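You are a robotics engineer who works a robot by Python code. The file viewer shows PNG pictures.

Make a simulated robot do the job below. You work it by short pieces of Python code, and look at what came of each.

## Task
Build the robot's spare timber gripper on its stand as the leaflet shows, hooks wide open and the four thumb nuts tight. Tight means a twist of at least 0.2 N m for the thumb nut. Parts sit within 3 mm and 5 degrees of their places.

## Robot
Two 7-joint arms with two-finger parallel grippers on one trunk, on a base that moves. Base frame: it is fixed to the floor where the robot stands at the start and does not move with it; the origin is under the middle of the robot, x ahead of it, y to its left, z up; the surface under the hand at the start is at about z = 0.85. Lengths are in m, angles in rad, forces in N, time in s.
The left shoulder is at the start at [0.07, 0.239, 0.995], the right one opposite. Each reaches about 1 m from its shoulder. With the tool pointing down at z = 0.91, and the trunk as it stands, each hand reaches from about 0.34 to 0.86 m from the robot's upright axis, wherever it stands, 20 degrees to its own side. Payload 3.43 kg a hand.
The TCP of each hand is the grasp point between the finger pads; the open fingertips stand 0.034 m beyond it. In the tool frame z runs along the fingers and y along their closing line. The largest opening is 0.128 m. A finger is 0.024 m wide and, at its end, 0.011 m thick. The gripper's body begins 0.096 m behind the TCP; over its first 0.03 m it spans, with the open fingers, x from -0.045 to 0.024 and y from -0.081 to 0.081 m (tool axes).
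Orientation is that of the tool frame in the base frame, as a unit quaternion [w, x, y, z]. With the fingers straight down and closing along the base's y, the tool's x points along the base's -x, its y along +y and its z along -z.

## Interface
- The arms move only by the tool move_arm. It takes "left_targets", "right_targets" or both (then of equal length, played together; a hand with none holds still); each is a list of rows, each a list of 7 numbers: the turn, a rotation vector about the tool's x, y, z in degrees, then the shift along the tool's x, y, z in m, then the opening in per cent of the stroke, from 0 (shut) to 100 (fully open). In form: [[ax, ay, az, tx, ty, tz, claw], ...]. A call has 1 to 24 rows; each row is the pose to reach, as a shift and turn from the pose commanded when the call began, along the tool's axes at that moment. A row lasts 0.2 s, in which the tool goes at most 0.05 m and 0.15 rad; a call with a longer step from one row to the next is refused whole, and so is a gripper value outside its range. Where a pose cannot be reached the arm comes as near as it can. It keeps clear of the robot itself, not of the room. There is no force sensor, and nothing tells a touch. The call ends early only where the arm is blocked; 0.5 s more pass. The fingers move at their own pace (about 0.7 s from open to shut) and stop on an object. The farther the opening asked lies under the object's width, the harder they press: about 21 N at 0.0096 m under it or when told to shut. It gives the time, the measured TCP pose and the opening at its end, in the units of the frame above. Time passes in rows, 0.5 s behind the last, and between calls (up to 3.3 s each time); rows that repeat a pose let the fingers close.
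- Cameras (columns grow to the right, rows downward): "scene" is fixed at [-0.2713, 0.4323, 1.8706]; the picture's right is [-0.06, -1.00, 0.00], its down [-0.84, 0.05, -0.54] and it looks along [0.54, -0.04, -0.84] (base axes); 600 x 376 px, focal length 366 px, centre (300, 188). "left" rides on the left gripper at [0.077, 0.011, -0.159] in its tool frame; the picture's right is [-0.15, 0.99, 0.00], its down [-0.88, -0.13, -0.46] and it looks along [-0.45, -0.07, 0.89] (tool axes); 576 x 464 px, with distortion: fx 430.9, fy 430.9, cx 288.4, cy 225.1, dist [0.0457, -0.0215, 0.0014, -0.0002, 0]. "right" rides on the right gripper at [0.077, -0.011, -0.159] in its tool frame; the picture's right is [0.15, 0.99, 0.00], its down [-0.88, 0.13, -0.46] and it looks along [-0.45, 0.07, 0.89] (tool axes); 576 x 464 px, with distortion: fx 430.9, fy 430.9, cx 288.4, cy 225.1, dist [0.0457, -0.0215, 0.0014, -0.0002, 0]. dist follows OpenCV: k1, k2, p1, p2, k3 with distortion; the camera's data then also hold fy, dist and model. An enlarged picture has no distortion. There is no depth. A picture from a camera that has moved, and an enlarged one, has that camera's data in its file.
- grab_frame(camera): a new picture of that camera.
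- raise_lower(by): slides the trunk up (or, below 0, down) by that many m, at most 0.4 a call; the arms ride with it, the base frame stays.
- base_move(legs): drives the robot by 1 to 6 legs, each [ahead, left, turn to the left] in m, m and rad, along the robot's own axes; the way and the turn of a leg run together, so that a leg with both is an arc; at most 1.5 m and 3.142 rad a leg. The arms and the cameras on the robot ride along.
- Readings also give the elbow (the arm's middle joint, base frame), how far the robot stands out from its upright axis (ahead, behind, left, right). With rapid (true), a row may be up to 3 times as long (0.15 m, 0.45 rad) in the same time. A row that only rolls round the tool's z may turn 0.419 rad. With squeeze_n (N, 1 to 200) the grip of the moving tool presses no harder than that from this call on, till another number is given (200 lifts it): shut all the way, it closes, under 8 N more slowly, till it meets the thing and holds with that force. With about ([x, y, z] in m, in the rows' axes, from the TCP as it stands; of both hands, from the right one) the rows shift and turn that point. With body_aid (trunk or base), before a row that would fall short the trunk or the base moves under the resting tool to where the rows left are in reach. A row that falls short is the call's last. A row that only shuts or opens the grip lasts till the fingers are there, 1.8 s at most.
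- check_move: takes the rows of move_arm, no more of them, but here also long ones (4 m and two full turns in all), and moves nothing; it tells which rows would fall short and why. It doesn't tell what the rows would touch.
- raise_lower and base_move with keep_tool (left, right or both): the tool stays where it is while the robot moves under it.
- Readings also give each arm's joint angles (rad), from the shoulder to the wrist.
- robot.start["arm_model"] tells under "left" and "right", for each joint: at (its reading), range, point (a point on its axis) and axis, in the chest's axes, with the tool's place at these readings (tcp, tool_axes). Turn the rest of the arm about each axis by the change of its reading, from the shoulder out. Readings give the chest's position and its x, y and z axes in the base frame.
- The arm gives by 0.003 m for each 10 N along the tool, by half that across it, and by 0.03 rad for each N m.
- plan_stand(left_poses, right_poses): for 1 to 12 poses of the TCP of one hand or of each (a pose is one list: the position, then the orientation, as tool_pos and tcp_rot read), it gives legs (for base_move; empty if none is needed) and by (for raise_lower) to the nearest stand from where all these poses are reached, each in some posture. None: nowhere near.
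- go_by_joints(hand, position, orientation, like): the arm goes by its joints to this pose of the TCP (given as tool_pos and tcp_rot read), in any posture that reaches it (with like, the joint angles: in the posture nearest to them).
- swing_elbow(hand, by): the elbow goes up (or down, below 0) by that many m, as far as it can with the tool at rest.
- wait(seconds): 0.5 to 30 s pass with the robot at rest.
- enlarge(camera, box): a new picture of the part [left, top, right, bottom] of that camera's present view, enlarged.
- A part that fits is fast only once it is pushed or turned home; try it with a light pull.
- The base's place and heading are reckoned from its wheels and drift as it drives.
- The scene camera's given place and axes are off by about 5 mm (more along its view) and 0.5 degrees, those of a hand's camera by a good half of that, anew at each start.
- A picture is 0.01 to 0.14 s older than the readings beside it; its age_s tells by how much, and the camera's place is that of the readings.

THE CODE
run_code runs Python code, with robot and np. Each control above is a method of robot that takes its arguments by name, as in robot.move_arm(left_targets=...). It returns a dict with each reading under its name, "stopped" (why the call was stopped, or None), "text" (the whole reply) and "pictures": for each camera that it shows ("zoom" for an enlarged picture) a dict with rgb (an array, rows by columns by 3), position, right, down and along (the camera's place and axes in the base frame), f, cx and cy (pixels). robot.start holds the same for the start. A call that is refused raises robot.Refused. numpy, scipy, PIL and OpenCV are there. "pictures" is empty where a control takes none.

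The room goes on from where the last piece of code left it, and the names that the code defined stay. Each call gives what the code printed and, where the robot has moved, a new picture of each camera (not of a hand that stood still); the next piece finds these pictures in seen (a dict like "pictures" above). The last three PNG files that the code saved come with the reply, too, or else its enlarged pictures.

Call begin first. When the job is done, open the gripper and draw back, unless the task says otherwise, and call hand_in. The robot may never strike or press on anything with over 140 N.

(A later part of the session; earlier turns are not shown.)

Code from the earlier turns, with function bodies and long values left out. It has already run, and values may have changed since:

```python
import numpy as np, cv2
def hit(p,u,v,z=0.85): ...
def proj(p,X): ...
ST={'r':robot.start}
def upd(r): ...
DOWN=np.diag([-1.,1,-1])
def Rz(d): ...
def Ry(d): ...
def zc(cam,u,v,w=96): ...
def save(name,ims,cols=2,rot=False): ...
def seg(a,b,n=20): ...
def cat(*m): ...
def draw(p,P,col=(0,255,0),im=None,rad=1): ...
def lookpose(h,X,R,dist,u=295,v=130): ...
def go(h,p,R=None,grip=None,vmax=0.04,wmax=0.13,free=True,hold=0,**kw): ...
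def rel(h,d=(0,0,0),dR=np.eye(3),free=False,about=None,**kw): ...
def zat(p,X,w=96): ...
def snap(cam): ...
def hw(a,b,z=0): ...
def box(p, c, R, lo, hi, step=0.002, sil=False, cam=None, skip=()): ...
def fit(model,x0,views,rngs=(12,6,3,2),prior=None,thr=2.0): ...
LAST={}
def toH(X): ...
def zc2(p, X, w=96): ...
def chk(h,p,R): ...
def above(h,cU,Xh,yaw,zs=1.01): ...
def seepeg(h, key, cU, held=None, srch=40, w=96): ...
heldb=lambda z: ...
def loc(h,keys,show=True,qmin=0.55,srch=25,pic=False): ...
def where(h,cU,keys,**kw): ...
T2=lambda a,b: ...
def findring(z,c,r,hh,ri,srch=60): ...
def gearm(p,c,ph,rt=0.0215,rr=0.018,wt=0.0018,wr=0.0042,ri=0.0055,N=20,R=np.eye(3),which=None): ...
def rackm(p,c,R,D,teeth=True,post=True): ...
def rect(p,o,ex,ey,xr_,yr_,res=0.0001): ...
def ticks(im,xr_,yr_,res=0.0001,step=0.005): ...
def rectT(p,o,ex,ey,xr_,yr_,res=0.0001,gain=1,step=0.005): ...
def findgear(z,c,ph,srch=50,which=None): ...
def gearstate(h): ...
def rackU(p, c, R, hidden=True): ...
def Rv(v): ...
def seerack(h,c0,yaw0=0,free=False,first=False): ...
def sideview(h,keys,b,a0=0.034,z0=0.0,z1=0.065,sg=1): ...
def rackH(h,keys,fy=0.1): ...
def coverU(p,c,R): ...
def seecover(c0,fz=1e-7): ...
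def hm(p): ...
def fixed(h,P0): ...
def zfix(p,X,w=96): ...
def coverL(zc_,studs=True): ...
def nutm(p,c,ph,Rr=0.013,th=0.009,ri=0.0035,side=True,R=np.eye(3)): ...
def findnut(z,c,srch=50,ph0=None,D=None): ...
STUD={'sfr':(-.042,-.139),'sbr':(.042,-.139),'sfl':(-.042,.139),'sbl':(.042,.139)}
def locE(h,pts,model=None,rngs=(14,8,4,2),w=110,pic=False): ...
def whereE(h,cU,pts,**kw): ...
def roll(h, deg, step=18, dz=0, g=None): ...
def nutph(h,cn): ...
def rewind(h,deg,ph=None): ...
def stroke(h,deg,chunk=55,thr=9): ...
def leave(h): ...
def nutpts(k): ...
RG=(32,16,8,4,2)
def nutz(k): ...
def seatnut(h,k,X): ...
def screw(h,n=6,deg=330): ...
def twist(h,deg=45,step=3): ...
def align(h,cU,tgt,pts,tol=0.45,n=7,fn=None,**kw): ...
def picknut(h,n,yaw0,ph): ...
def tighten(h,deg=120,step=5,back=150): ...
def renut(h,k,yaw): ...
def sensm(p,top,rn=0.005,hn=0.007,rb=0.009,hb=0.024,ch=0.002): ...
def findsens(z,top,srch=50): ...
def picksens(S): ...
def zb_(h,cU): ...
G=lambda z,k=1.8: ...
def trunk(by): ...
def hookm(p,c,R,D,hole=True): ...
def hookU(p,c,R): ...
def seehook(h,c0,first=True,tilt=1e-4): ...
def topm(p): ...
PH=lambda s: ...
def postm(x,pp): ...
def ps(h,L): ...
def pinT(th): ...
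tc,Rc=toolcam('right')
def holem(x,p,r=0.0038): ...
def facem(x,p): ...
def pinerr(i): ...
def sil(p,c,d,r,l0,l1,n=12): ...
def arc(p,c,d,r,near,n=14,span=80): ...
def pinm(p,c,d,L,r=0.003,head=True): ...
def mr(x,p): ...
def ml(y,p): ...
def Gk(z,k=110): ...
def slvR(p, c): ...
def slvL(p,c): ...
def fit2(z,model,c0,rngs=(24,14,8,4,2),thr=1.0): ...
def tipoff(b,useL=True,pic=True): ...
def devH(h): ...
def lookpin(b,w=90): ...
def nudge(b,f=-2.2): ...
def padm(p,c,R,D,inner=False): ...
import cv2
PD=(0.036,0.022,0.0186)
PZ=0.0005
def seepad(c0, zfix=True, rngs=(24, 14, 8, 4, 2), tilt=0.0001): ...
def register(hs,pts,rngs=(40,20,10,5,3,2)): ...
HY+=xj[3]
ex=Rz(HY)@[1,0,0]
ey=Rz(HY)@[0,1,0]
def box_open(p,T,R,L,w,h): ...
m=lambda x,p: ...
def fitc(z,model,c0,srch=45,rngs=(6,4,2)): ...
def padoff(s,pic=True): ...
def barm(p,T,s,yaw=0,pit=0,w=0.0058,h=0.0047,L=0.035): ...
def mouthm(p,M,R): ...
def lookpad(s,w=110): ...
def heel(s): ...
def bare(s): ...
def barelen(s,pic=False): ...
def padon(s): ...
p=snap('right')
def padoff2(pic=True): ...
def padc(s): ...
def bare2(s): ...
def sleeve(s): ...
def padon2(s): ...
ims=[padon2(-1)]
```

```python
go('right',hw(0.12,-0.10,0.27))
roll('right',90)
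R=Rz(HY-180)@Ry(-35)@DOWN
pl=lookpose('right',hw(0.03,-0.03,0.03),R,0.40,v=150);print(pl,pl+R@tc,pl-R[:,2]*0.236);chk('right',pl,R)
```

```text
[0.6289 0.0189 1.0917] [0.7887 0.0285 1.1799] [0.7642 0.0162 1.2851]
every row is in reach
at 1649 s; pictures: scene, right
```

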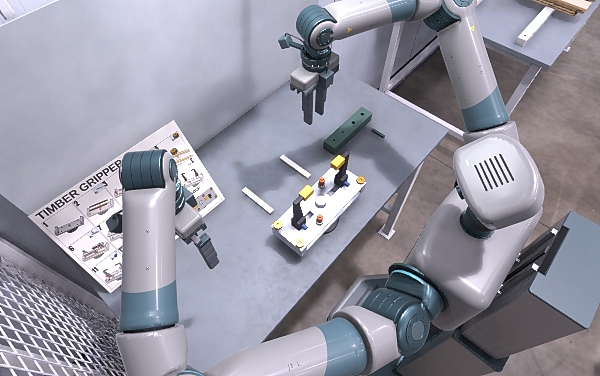

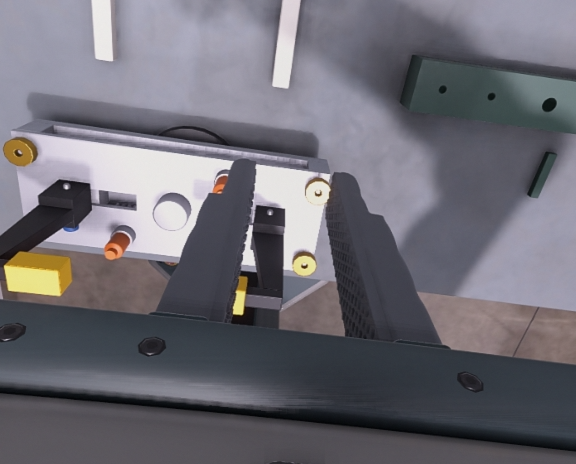

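```python
R=Rz(HY-180)@Ry(-45)@DOWN
pl=lookpose('right',hw(0.03,-0.05,0.03),R,0.36,v=140);print(pl,pl+R@tc,pl-R[:,2]*0.236);chk('right',pl,R)
go('right',pl+[0,0,0.06],R,grip=100,vmax=0.03);go('right',pl,R,vmax=0.02,hold=1);print(ST['r']['stands out'])
p=snap('right')
ims=[Gk(zat(p,hw(0.04,-0.125,0.025),110),200),Gk(zat(p,hw(0.04,0.125,0.03),110),200),Gk(zat(p,hw(0.0,-0.07,0.055),130),200)]
save('a.png',ims,3)
```

```text
[ 0.6148 -0.0043  1.0498] [0.7876 0.0051 1.1088] [ 0.7817 -0.0076  1.2166]
every row is in reach
NOTE ['right hand out of reach, approached as far as the arm can: row 7 (row 7: joint 6 at its end (1 is at the shoulder); short by 0.012 m and 0.087 rad)']
dev [-6.9 -7.2  7.1] [  0.2 -94.9   2.9]
Traceback (most recent call last):
  File "code236", line 3, in <module>
    go('right',pl+[0,0,0.06],R,grip=100,vmax=0.03);go('right',pl,R,vmax=0.02,hold=1);print(ST['r']['stands out'])
    ~~^^^^^^^^^^^^^^^^^^^^^^^^^^^^^^^^^^^^^^^^^^^^
  File "code18", line 29, in go
    return play(h,P,None if grip is None else [grip]*len(P),free,**kw)
  File "code20", line 14, in play
    print('dev',a,b);reset(h);raise Stop(str(r['stopped']))
                              ^^^^^^^^^^^^^^^^^^^^^^^^^^^^^
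Stop: None
at 1652 s; pictures: scene, right
```

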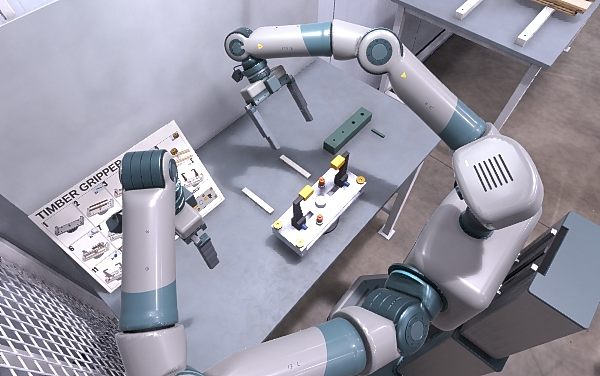

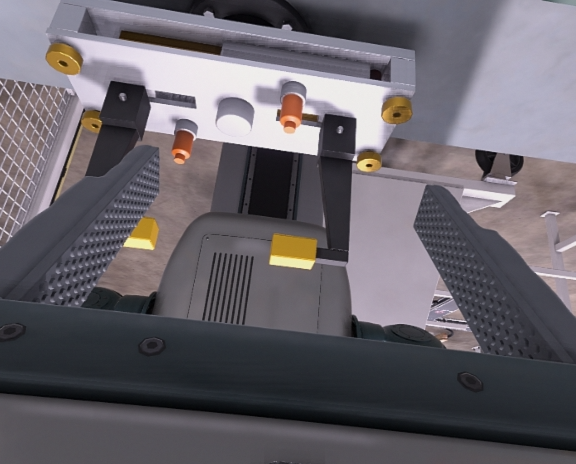

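```python
p=snap('right');print(ST['r']['stands out'])
ims=[Gk(zat(p,hw(0.04,-0.125,0.025),96),170),Gk(zat(p,hw(0.04,0.125,0.03),96),170),Gk(zat(p,hw(0.01,-0.07,0.055),110),200),Gk(zat(p,hw(0.0,0.075,0.055),130),200)]
save('a.png',[np.rot90(i,2).copy() for i in ims],2)
```

```text
[0.802, 0.299, 0.675, 0.305]
at 1652 s; pictures: a.png
```

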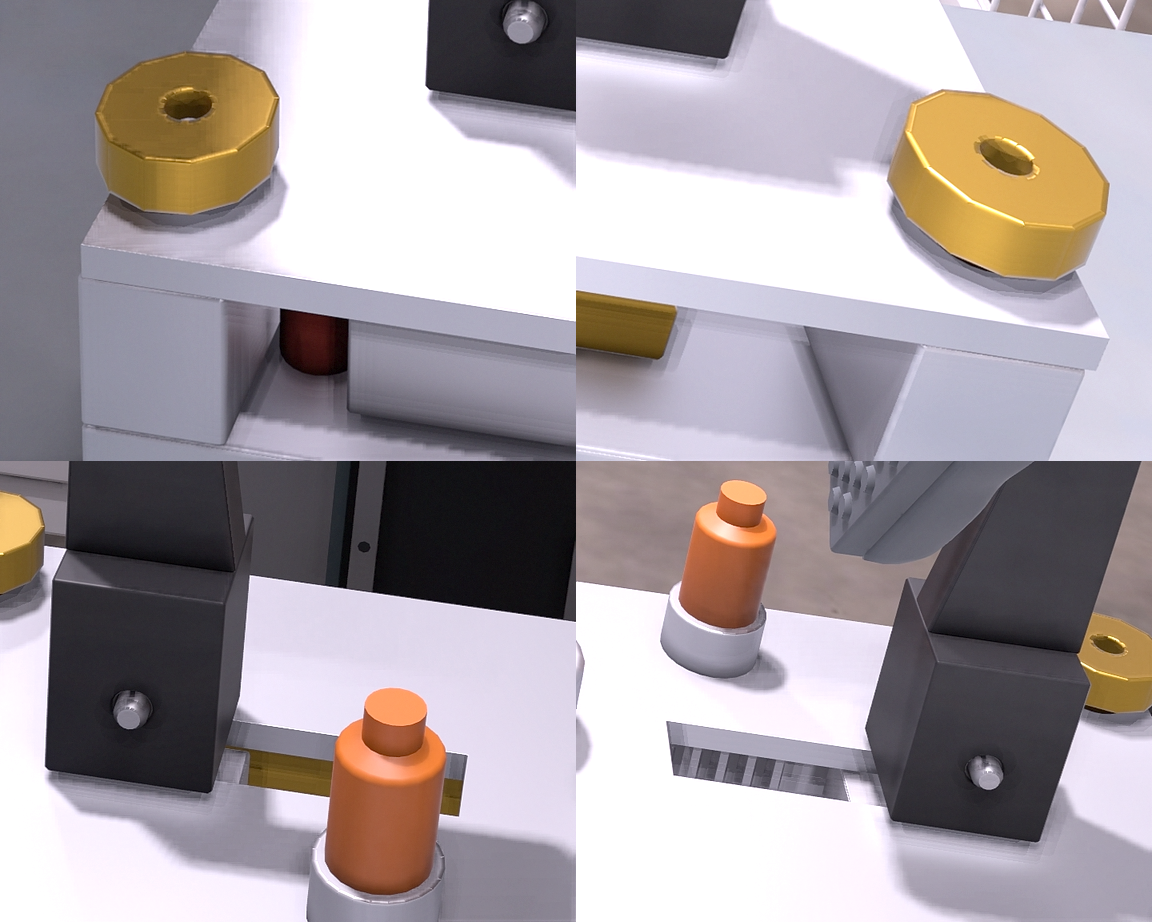

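```python
go('right',hw(0.14,-0.03,0.27),Rz(HY-180)@DOWN)
roll('right',90)
go('right',hw(0,0.15,0.27),Rz(HY-90)@DOWN,hold=1)
locE('right',PH(1),rngs=RG)
ims=[nutz('sfl'),nutz('sbl')]
z=zat(snap('right'),hw(0,0.15,0.034),110);ims.append(z['rgb'])
save('a.png',ims,3)
import os,glob
print(os.getcwd(),len(glob.glob('*')),sorted(glob.glob('28*'))[:12],STUD)
```

```text
locE 5 [-0.  -0.3  1.5  0.1  0.2 -0.9] (0.06, 0.97)
sfl top at [-41.9  138.97  47.66] phase 0.3 (0.15, 0.86)
sbl top at [ 42.1  139.06  48.47] phase 19.0 (0.21, 0.92)
/workdir/runs/start0 11 [] {'sfr': (-0.042, -0.139), 'sbr': (0.042, -0.139), 'sfl': (-0.042, 0.139), 'sbl': (0.042, 0.139)}
at 1657 s; pictures: scene, right, a.png
```

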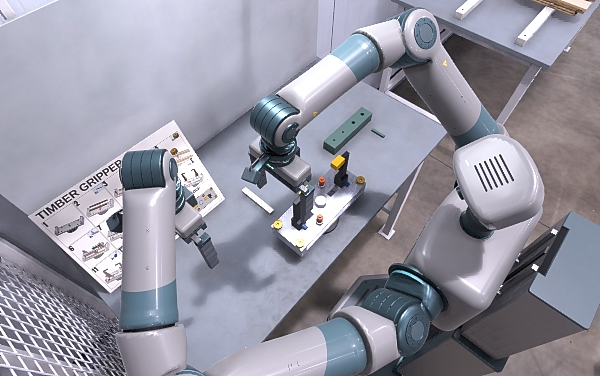

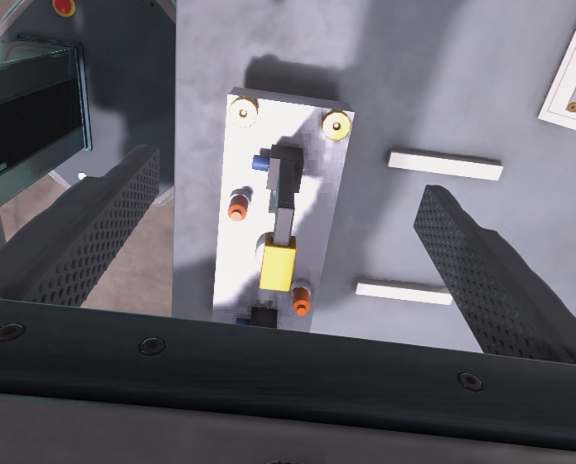

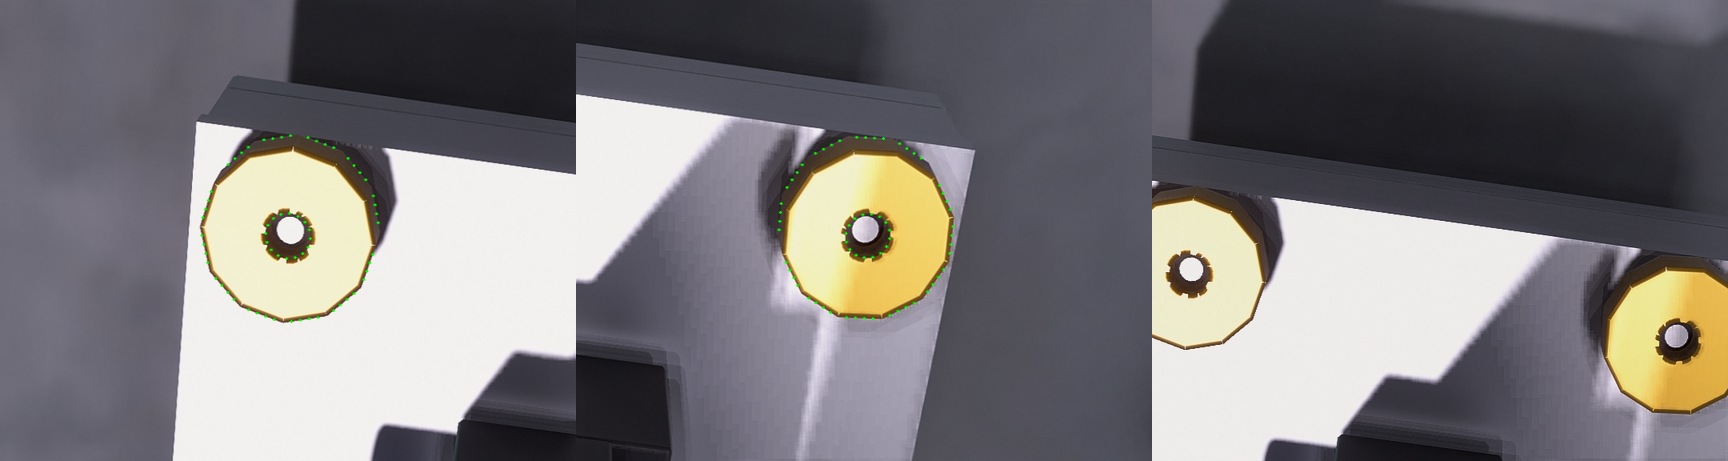

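```python
go('right',hw(0,-0.04,0.28),hold=1)
locE('right',[(-0.058,-0.105,0.034),(0.058,-0.105,0.034),(0,-0.15,0.034),(-0.058,-0.02,0.034),(0.058,0.0,0.034)],rngs=RG)
ims=[nutz('sfr'),nutz('sbr')]
go('right',[0.52,-0.33,1.19],Rz(-90)@DOWN,hold=1)
go('left',[0.52,0.42,1.19],Rz(-90)@DOWN,hold=1)
s=snap('scene')
s0=robot.start['pictures']['scene']['rgb']
cr=lambda a:cv2.resize(np.ascontiguousarray(a[50:290,180:470]),None,fx=2.5,fy=2.5,interpolation=cv2.INTER_CUBIC)
save('b.png',ims,2)
save('a.png',[cr(s0),cr(s['rgb'])],2)
print(ST['r']['text'])
```

```text
locE 5 [ -5.8   0.   -0.2  -2.8 -12.1  -0.2] (0.07, 0.79)
sfr top at [ -42.2  -138.97   48.1 ] phase 5.5 (0.1, 0.84)
sbr top at [  41.74 -139.09   48.92] phase 20.0 (0.19, 0.91)
time: 1662.3
left_tool_pos: [0.0715, 0.6651, 1.1899]
left_tcp_rot: [0.0, 0.382, 0.924, 0.0]
left_grip_width: 0.1275
left_joint angles: [2.494, 1.031, -1.97, 1.703, 2.075, -1.913, -0.895]
left_elbow: [-0.238, 0.5963, 1.3004]
right_tool_pos: [0.6011, 0.134, 1.1889]
right_tcp_rot: [-0.001, 0.382, 0.924, 0.0]
right_grip_width: 0.1282
right_joint angles: [2.388, 0.913, -1.824, 1.778, -1.002, 1.857, -0.691]
right_elbow: [0.6017, -0.1867, 1.315]
left joints allow a turn about the tool's z of: [2.094, -4.014]
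trunk travel left (down, up): [-0.591, 0.349]
robot x, y, heading: [0.0147, 0.0183, 0.775]
stands out: [0.58, 0.299, 0.673, 0.639]
chest position: [0.0181, 0.0204, 1.1112]
chest axes: [[0.7111, 0.7031, -0.0034], [-0.7031, 0.7111, -0.0002], [0.0023, 0.0026, 1.0]]
at 1662 s; pictures: scene, right, left, b.png, a.png
```

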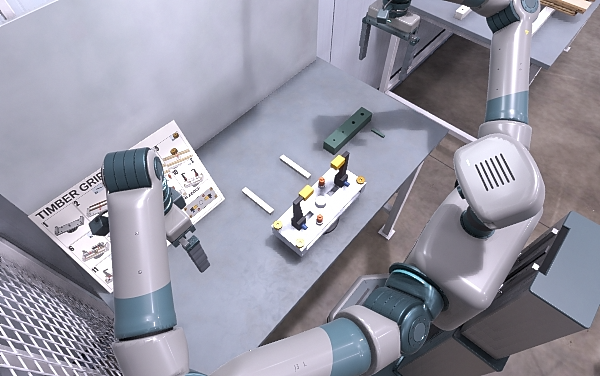

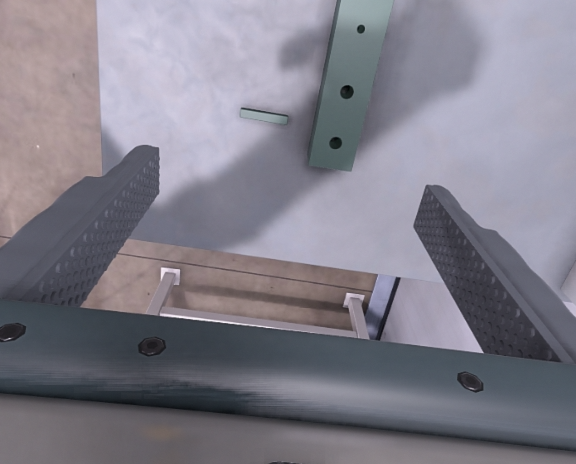

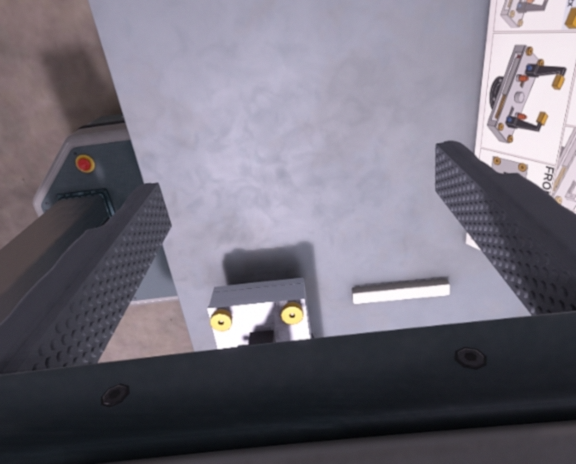

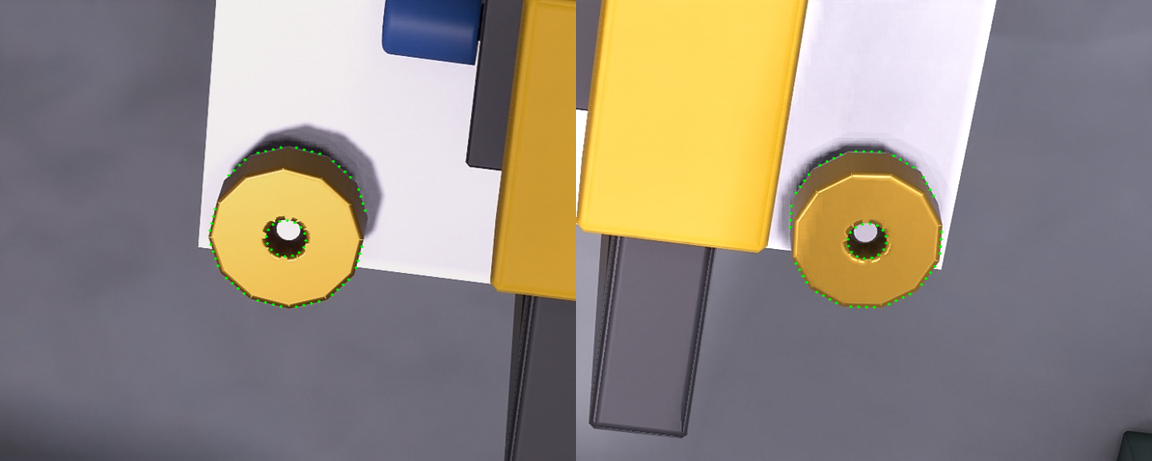

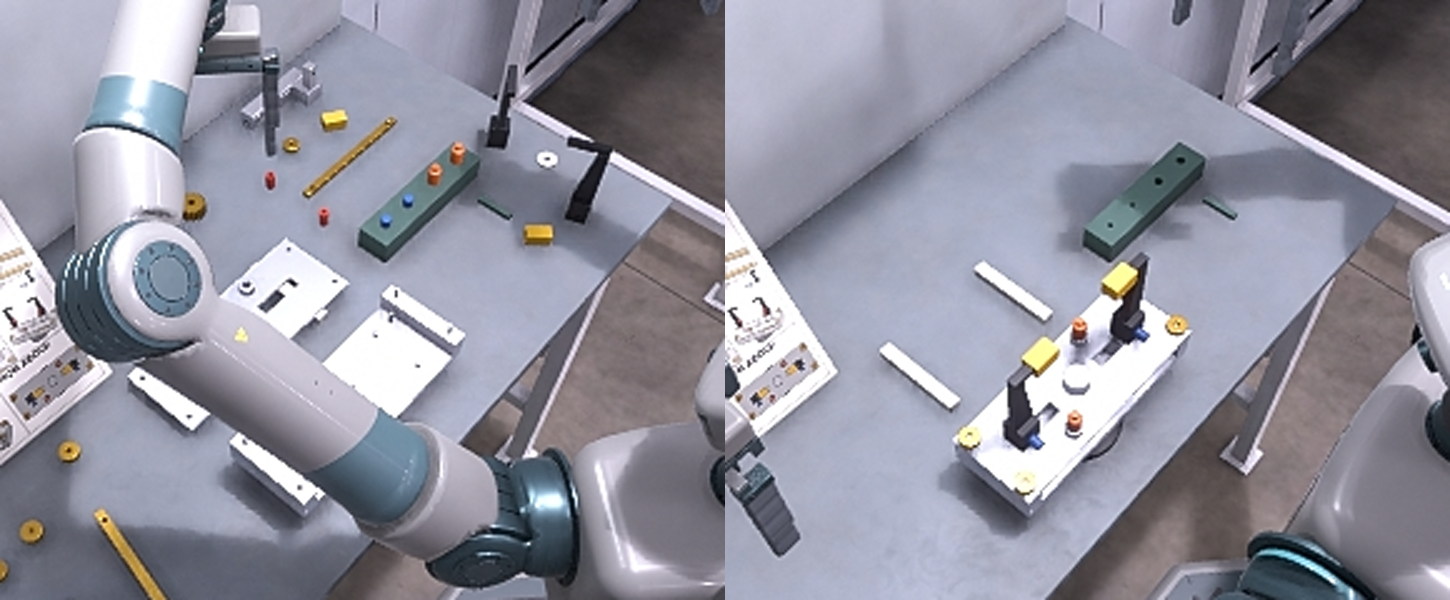

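```python
go('left',[0.50,0.36,1.21],Rz(-35)@DOWN,hold=1)
upd(robot.wait(seconds=5));print(ST['r']['stands out'])
p=snap('left');s=snap('scene')
ims=[np.rot90(zat(p,np.array([0.735,0.30,0.89]),260)['rgb'],2).copy(),zc('scene',320,205,130)['rgb']]
save('a.png',ims,2)
```

```text
[0.58, 0.299, 0.651, 0.639]
at 1670 s; pictures: scene, left, a.png
```

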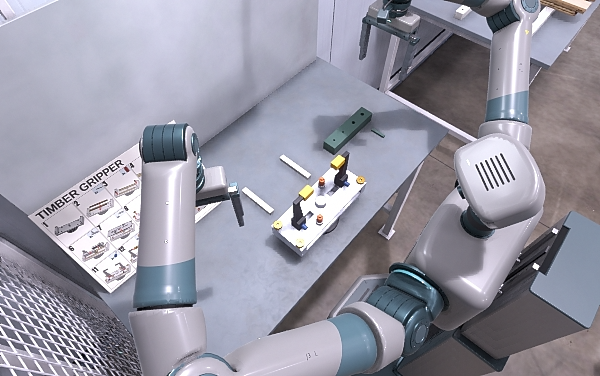

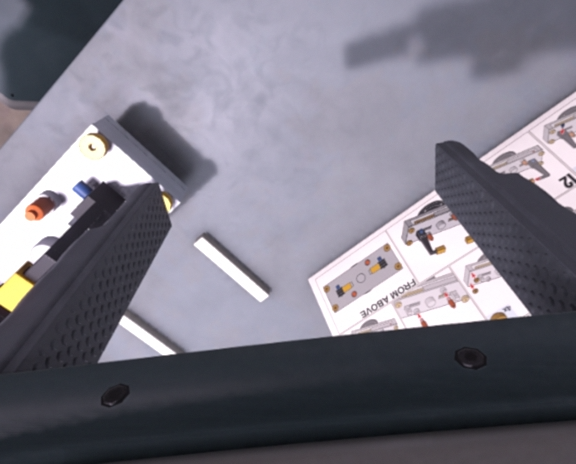

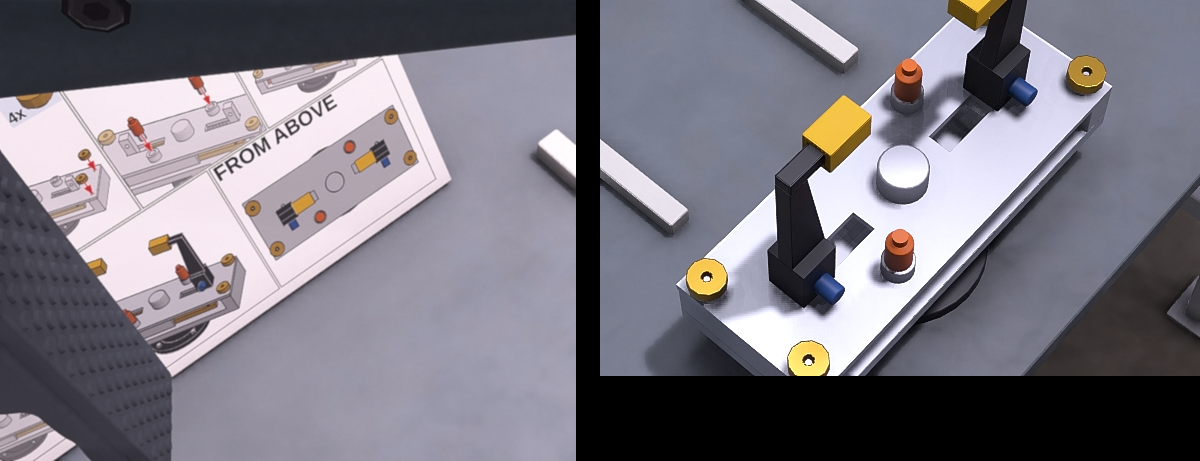

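Request:
hand_in()

```text
Handed in.
```

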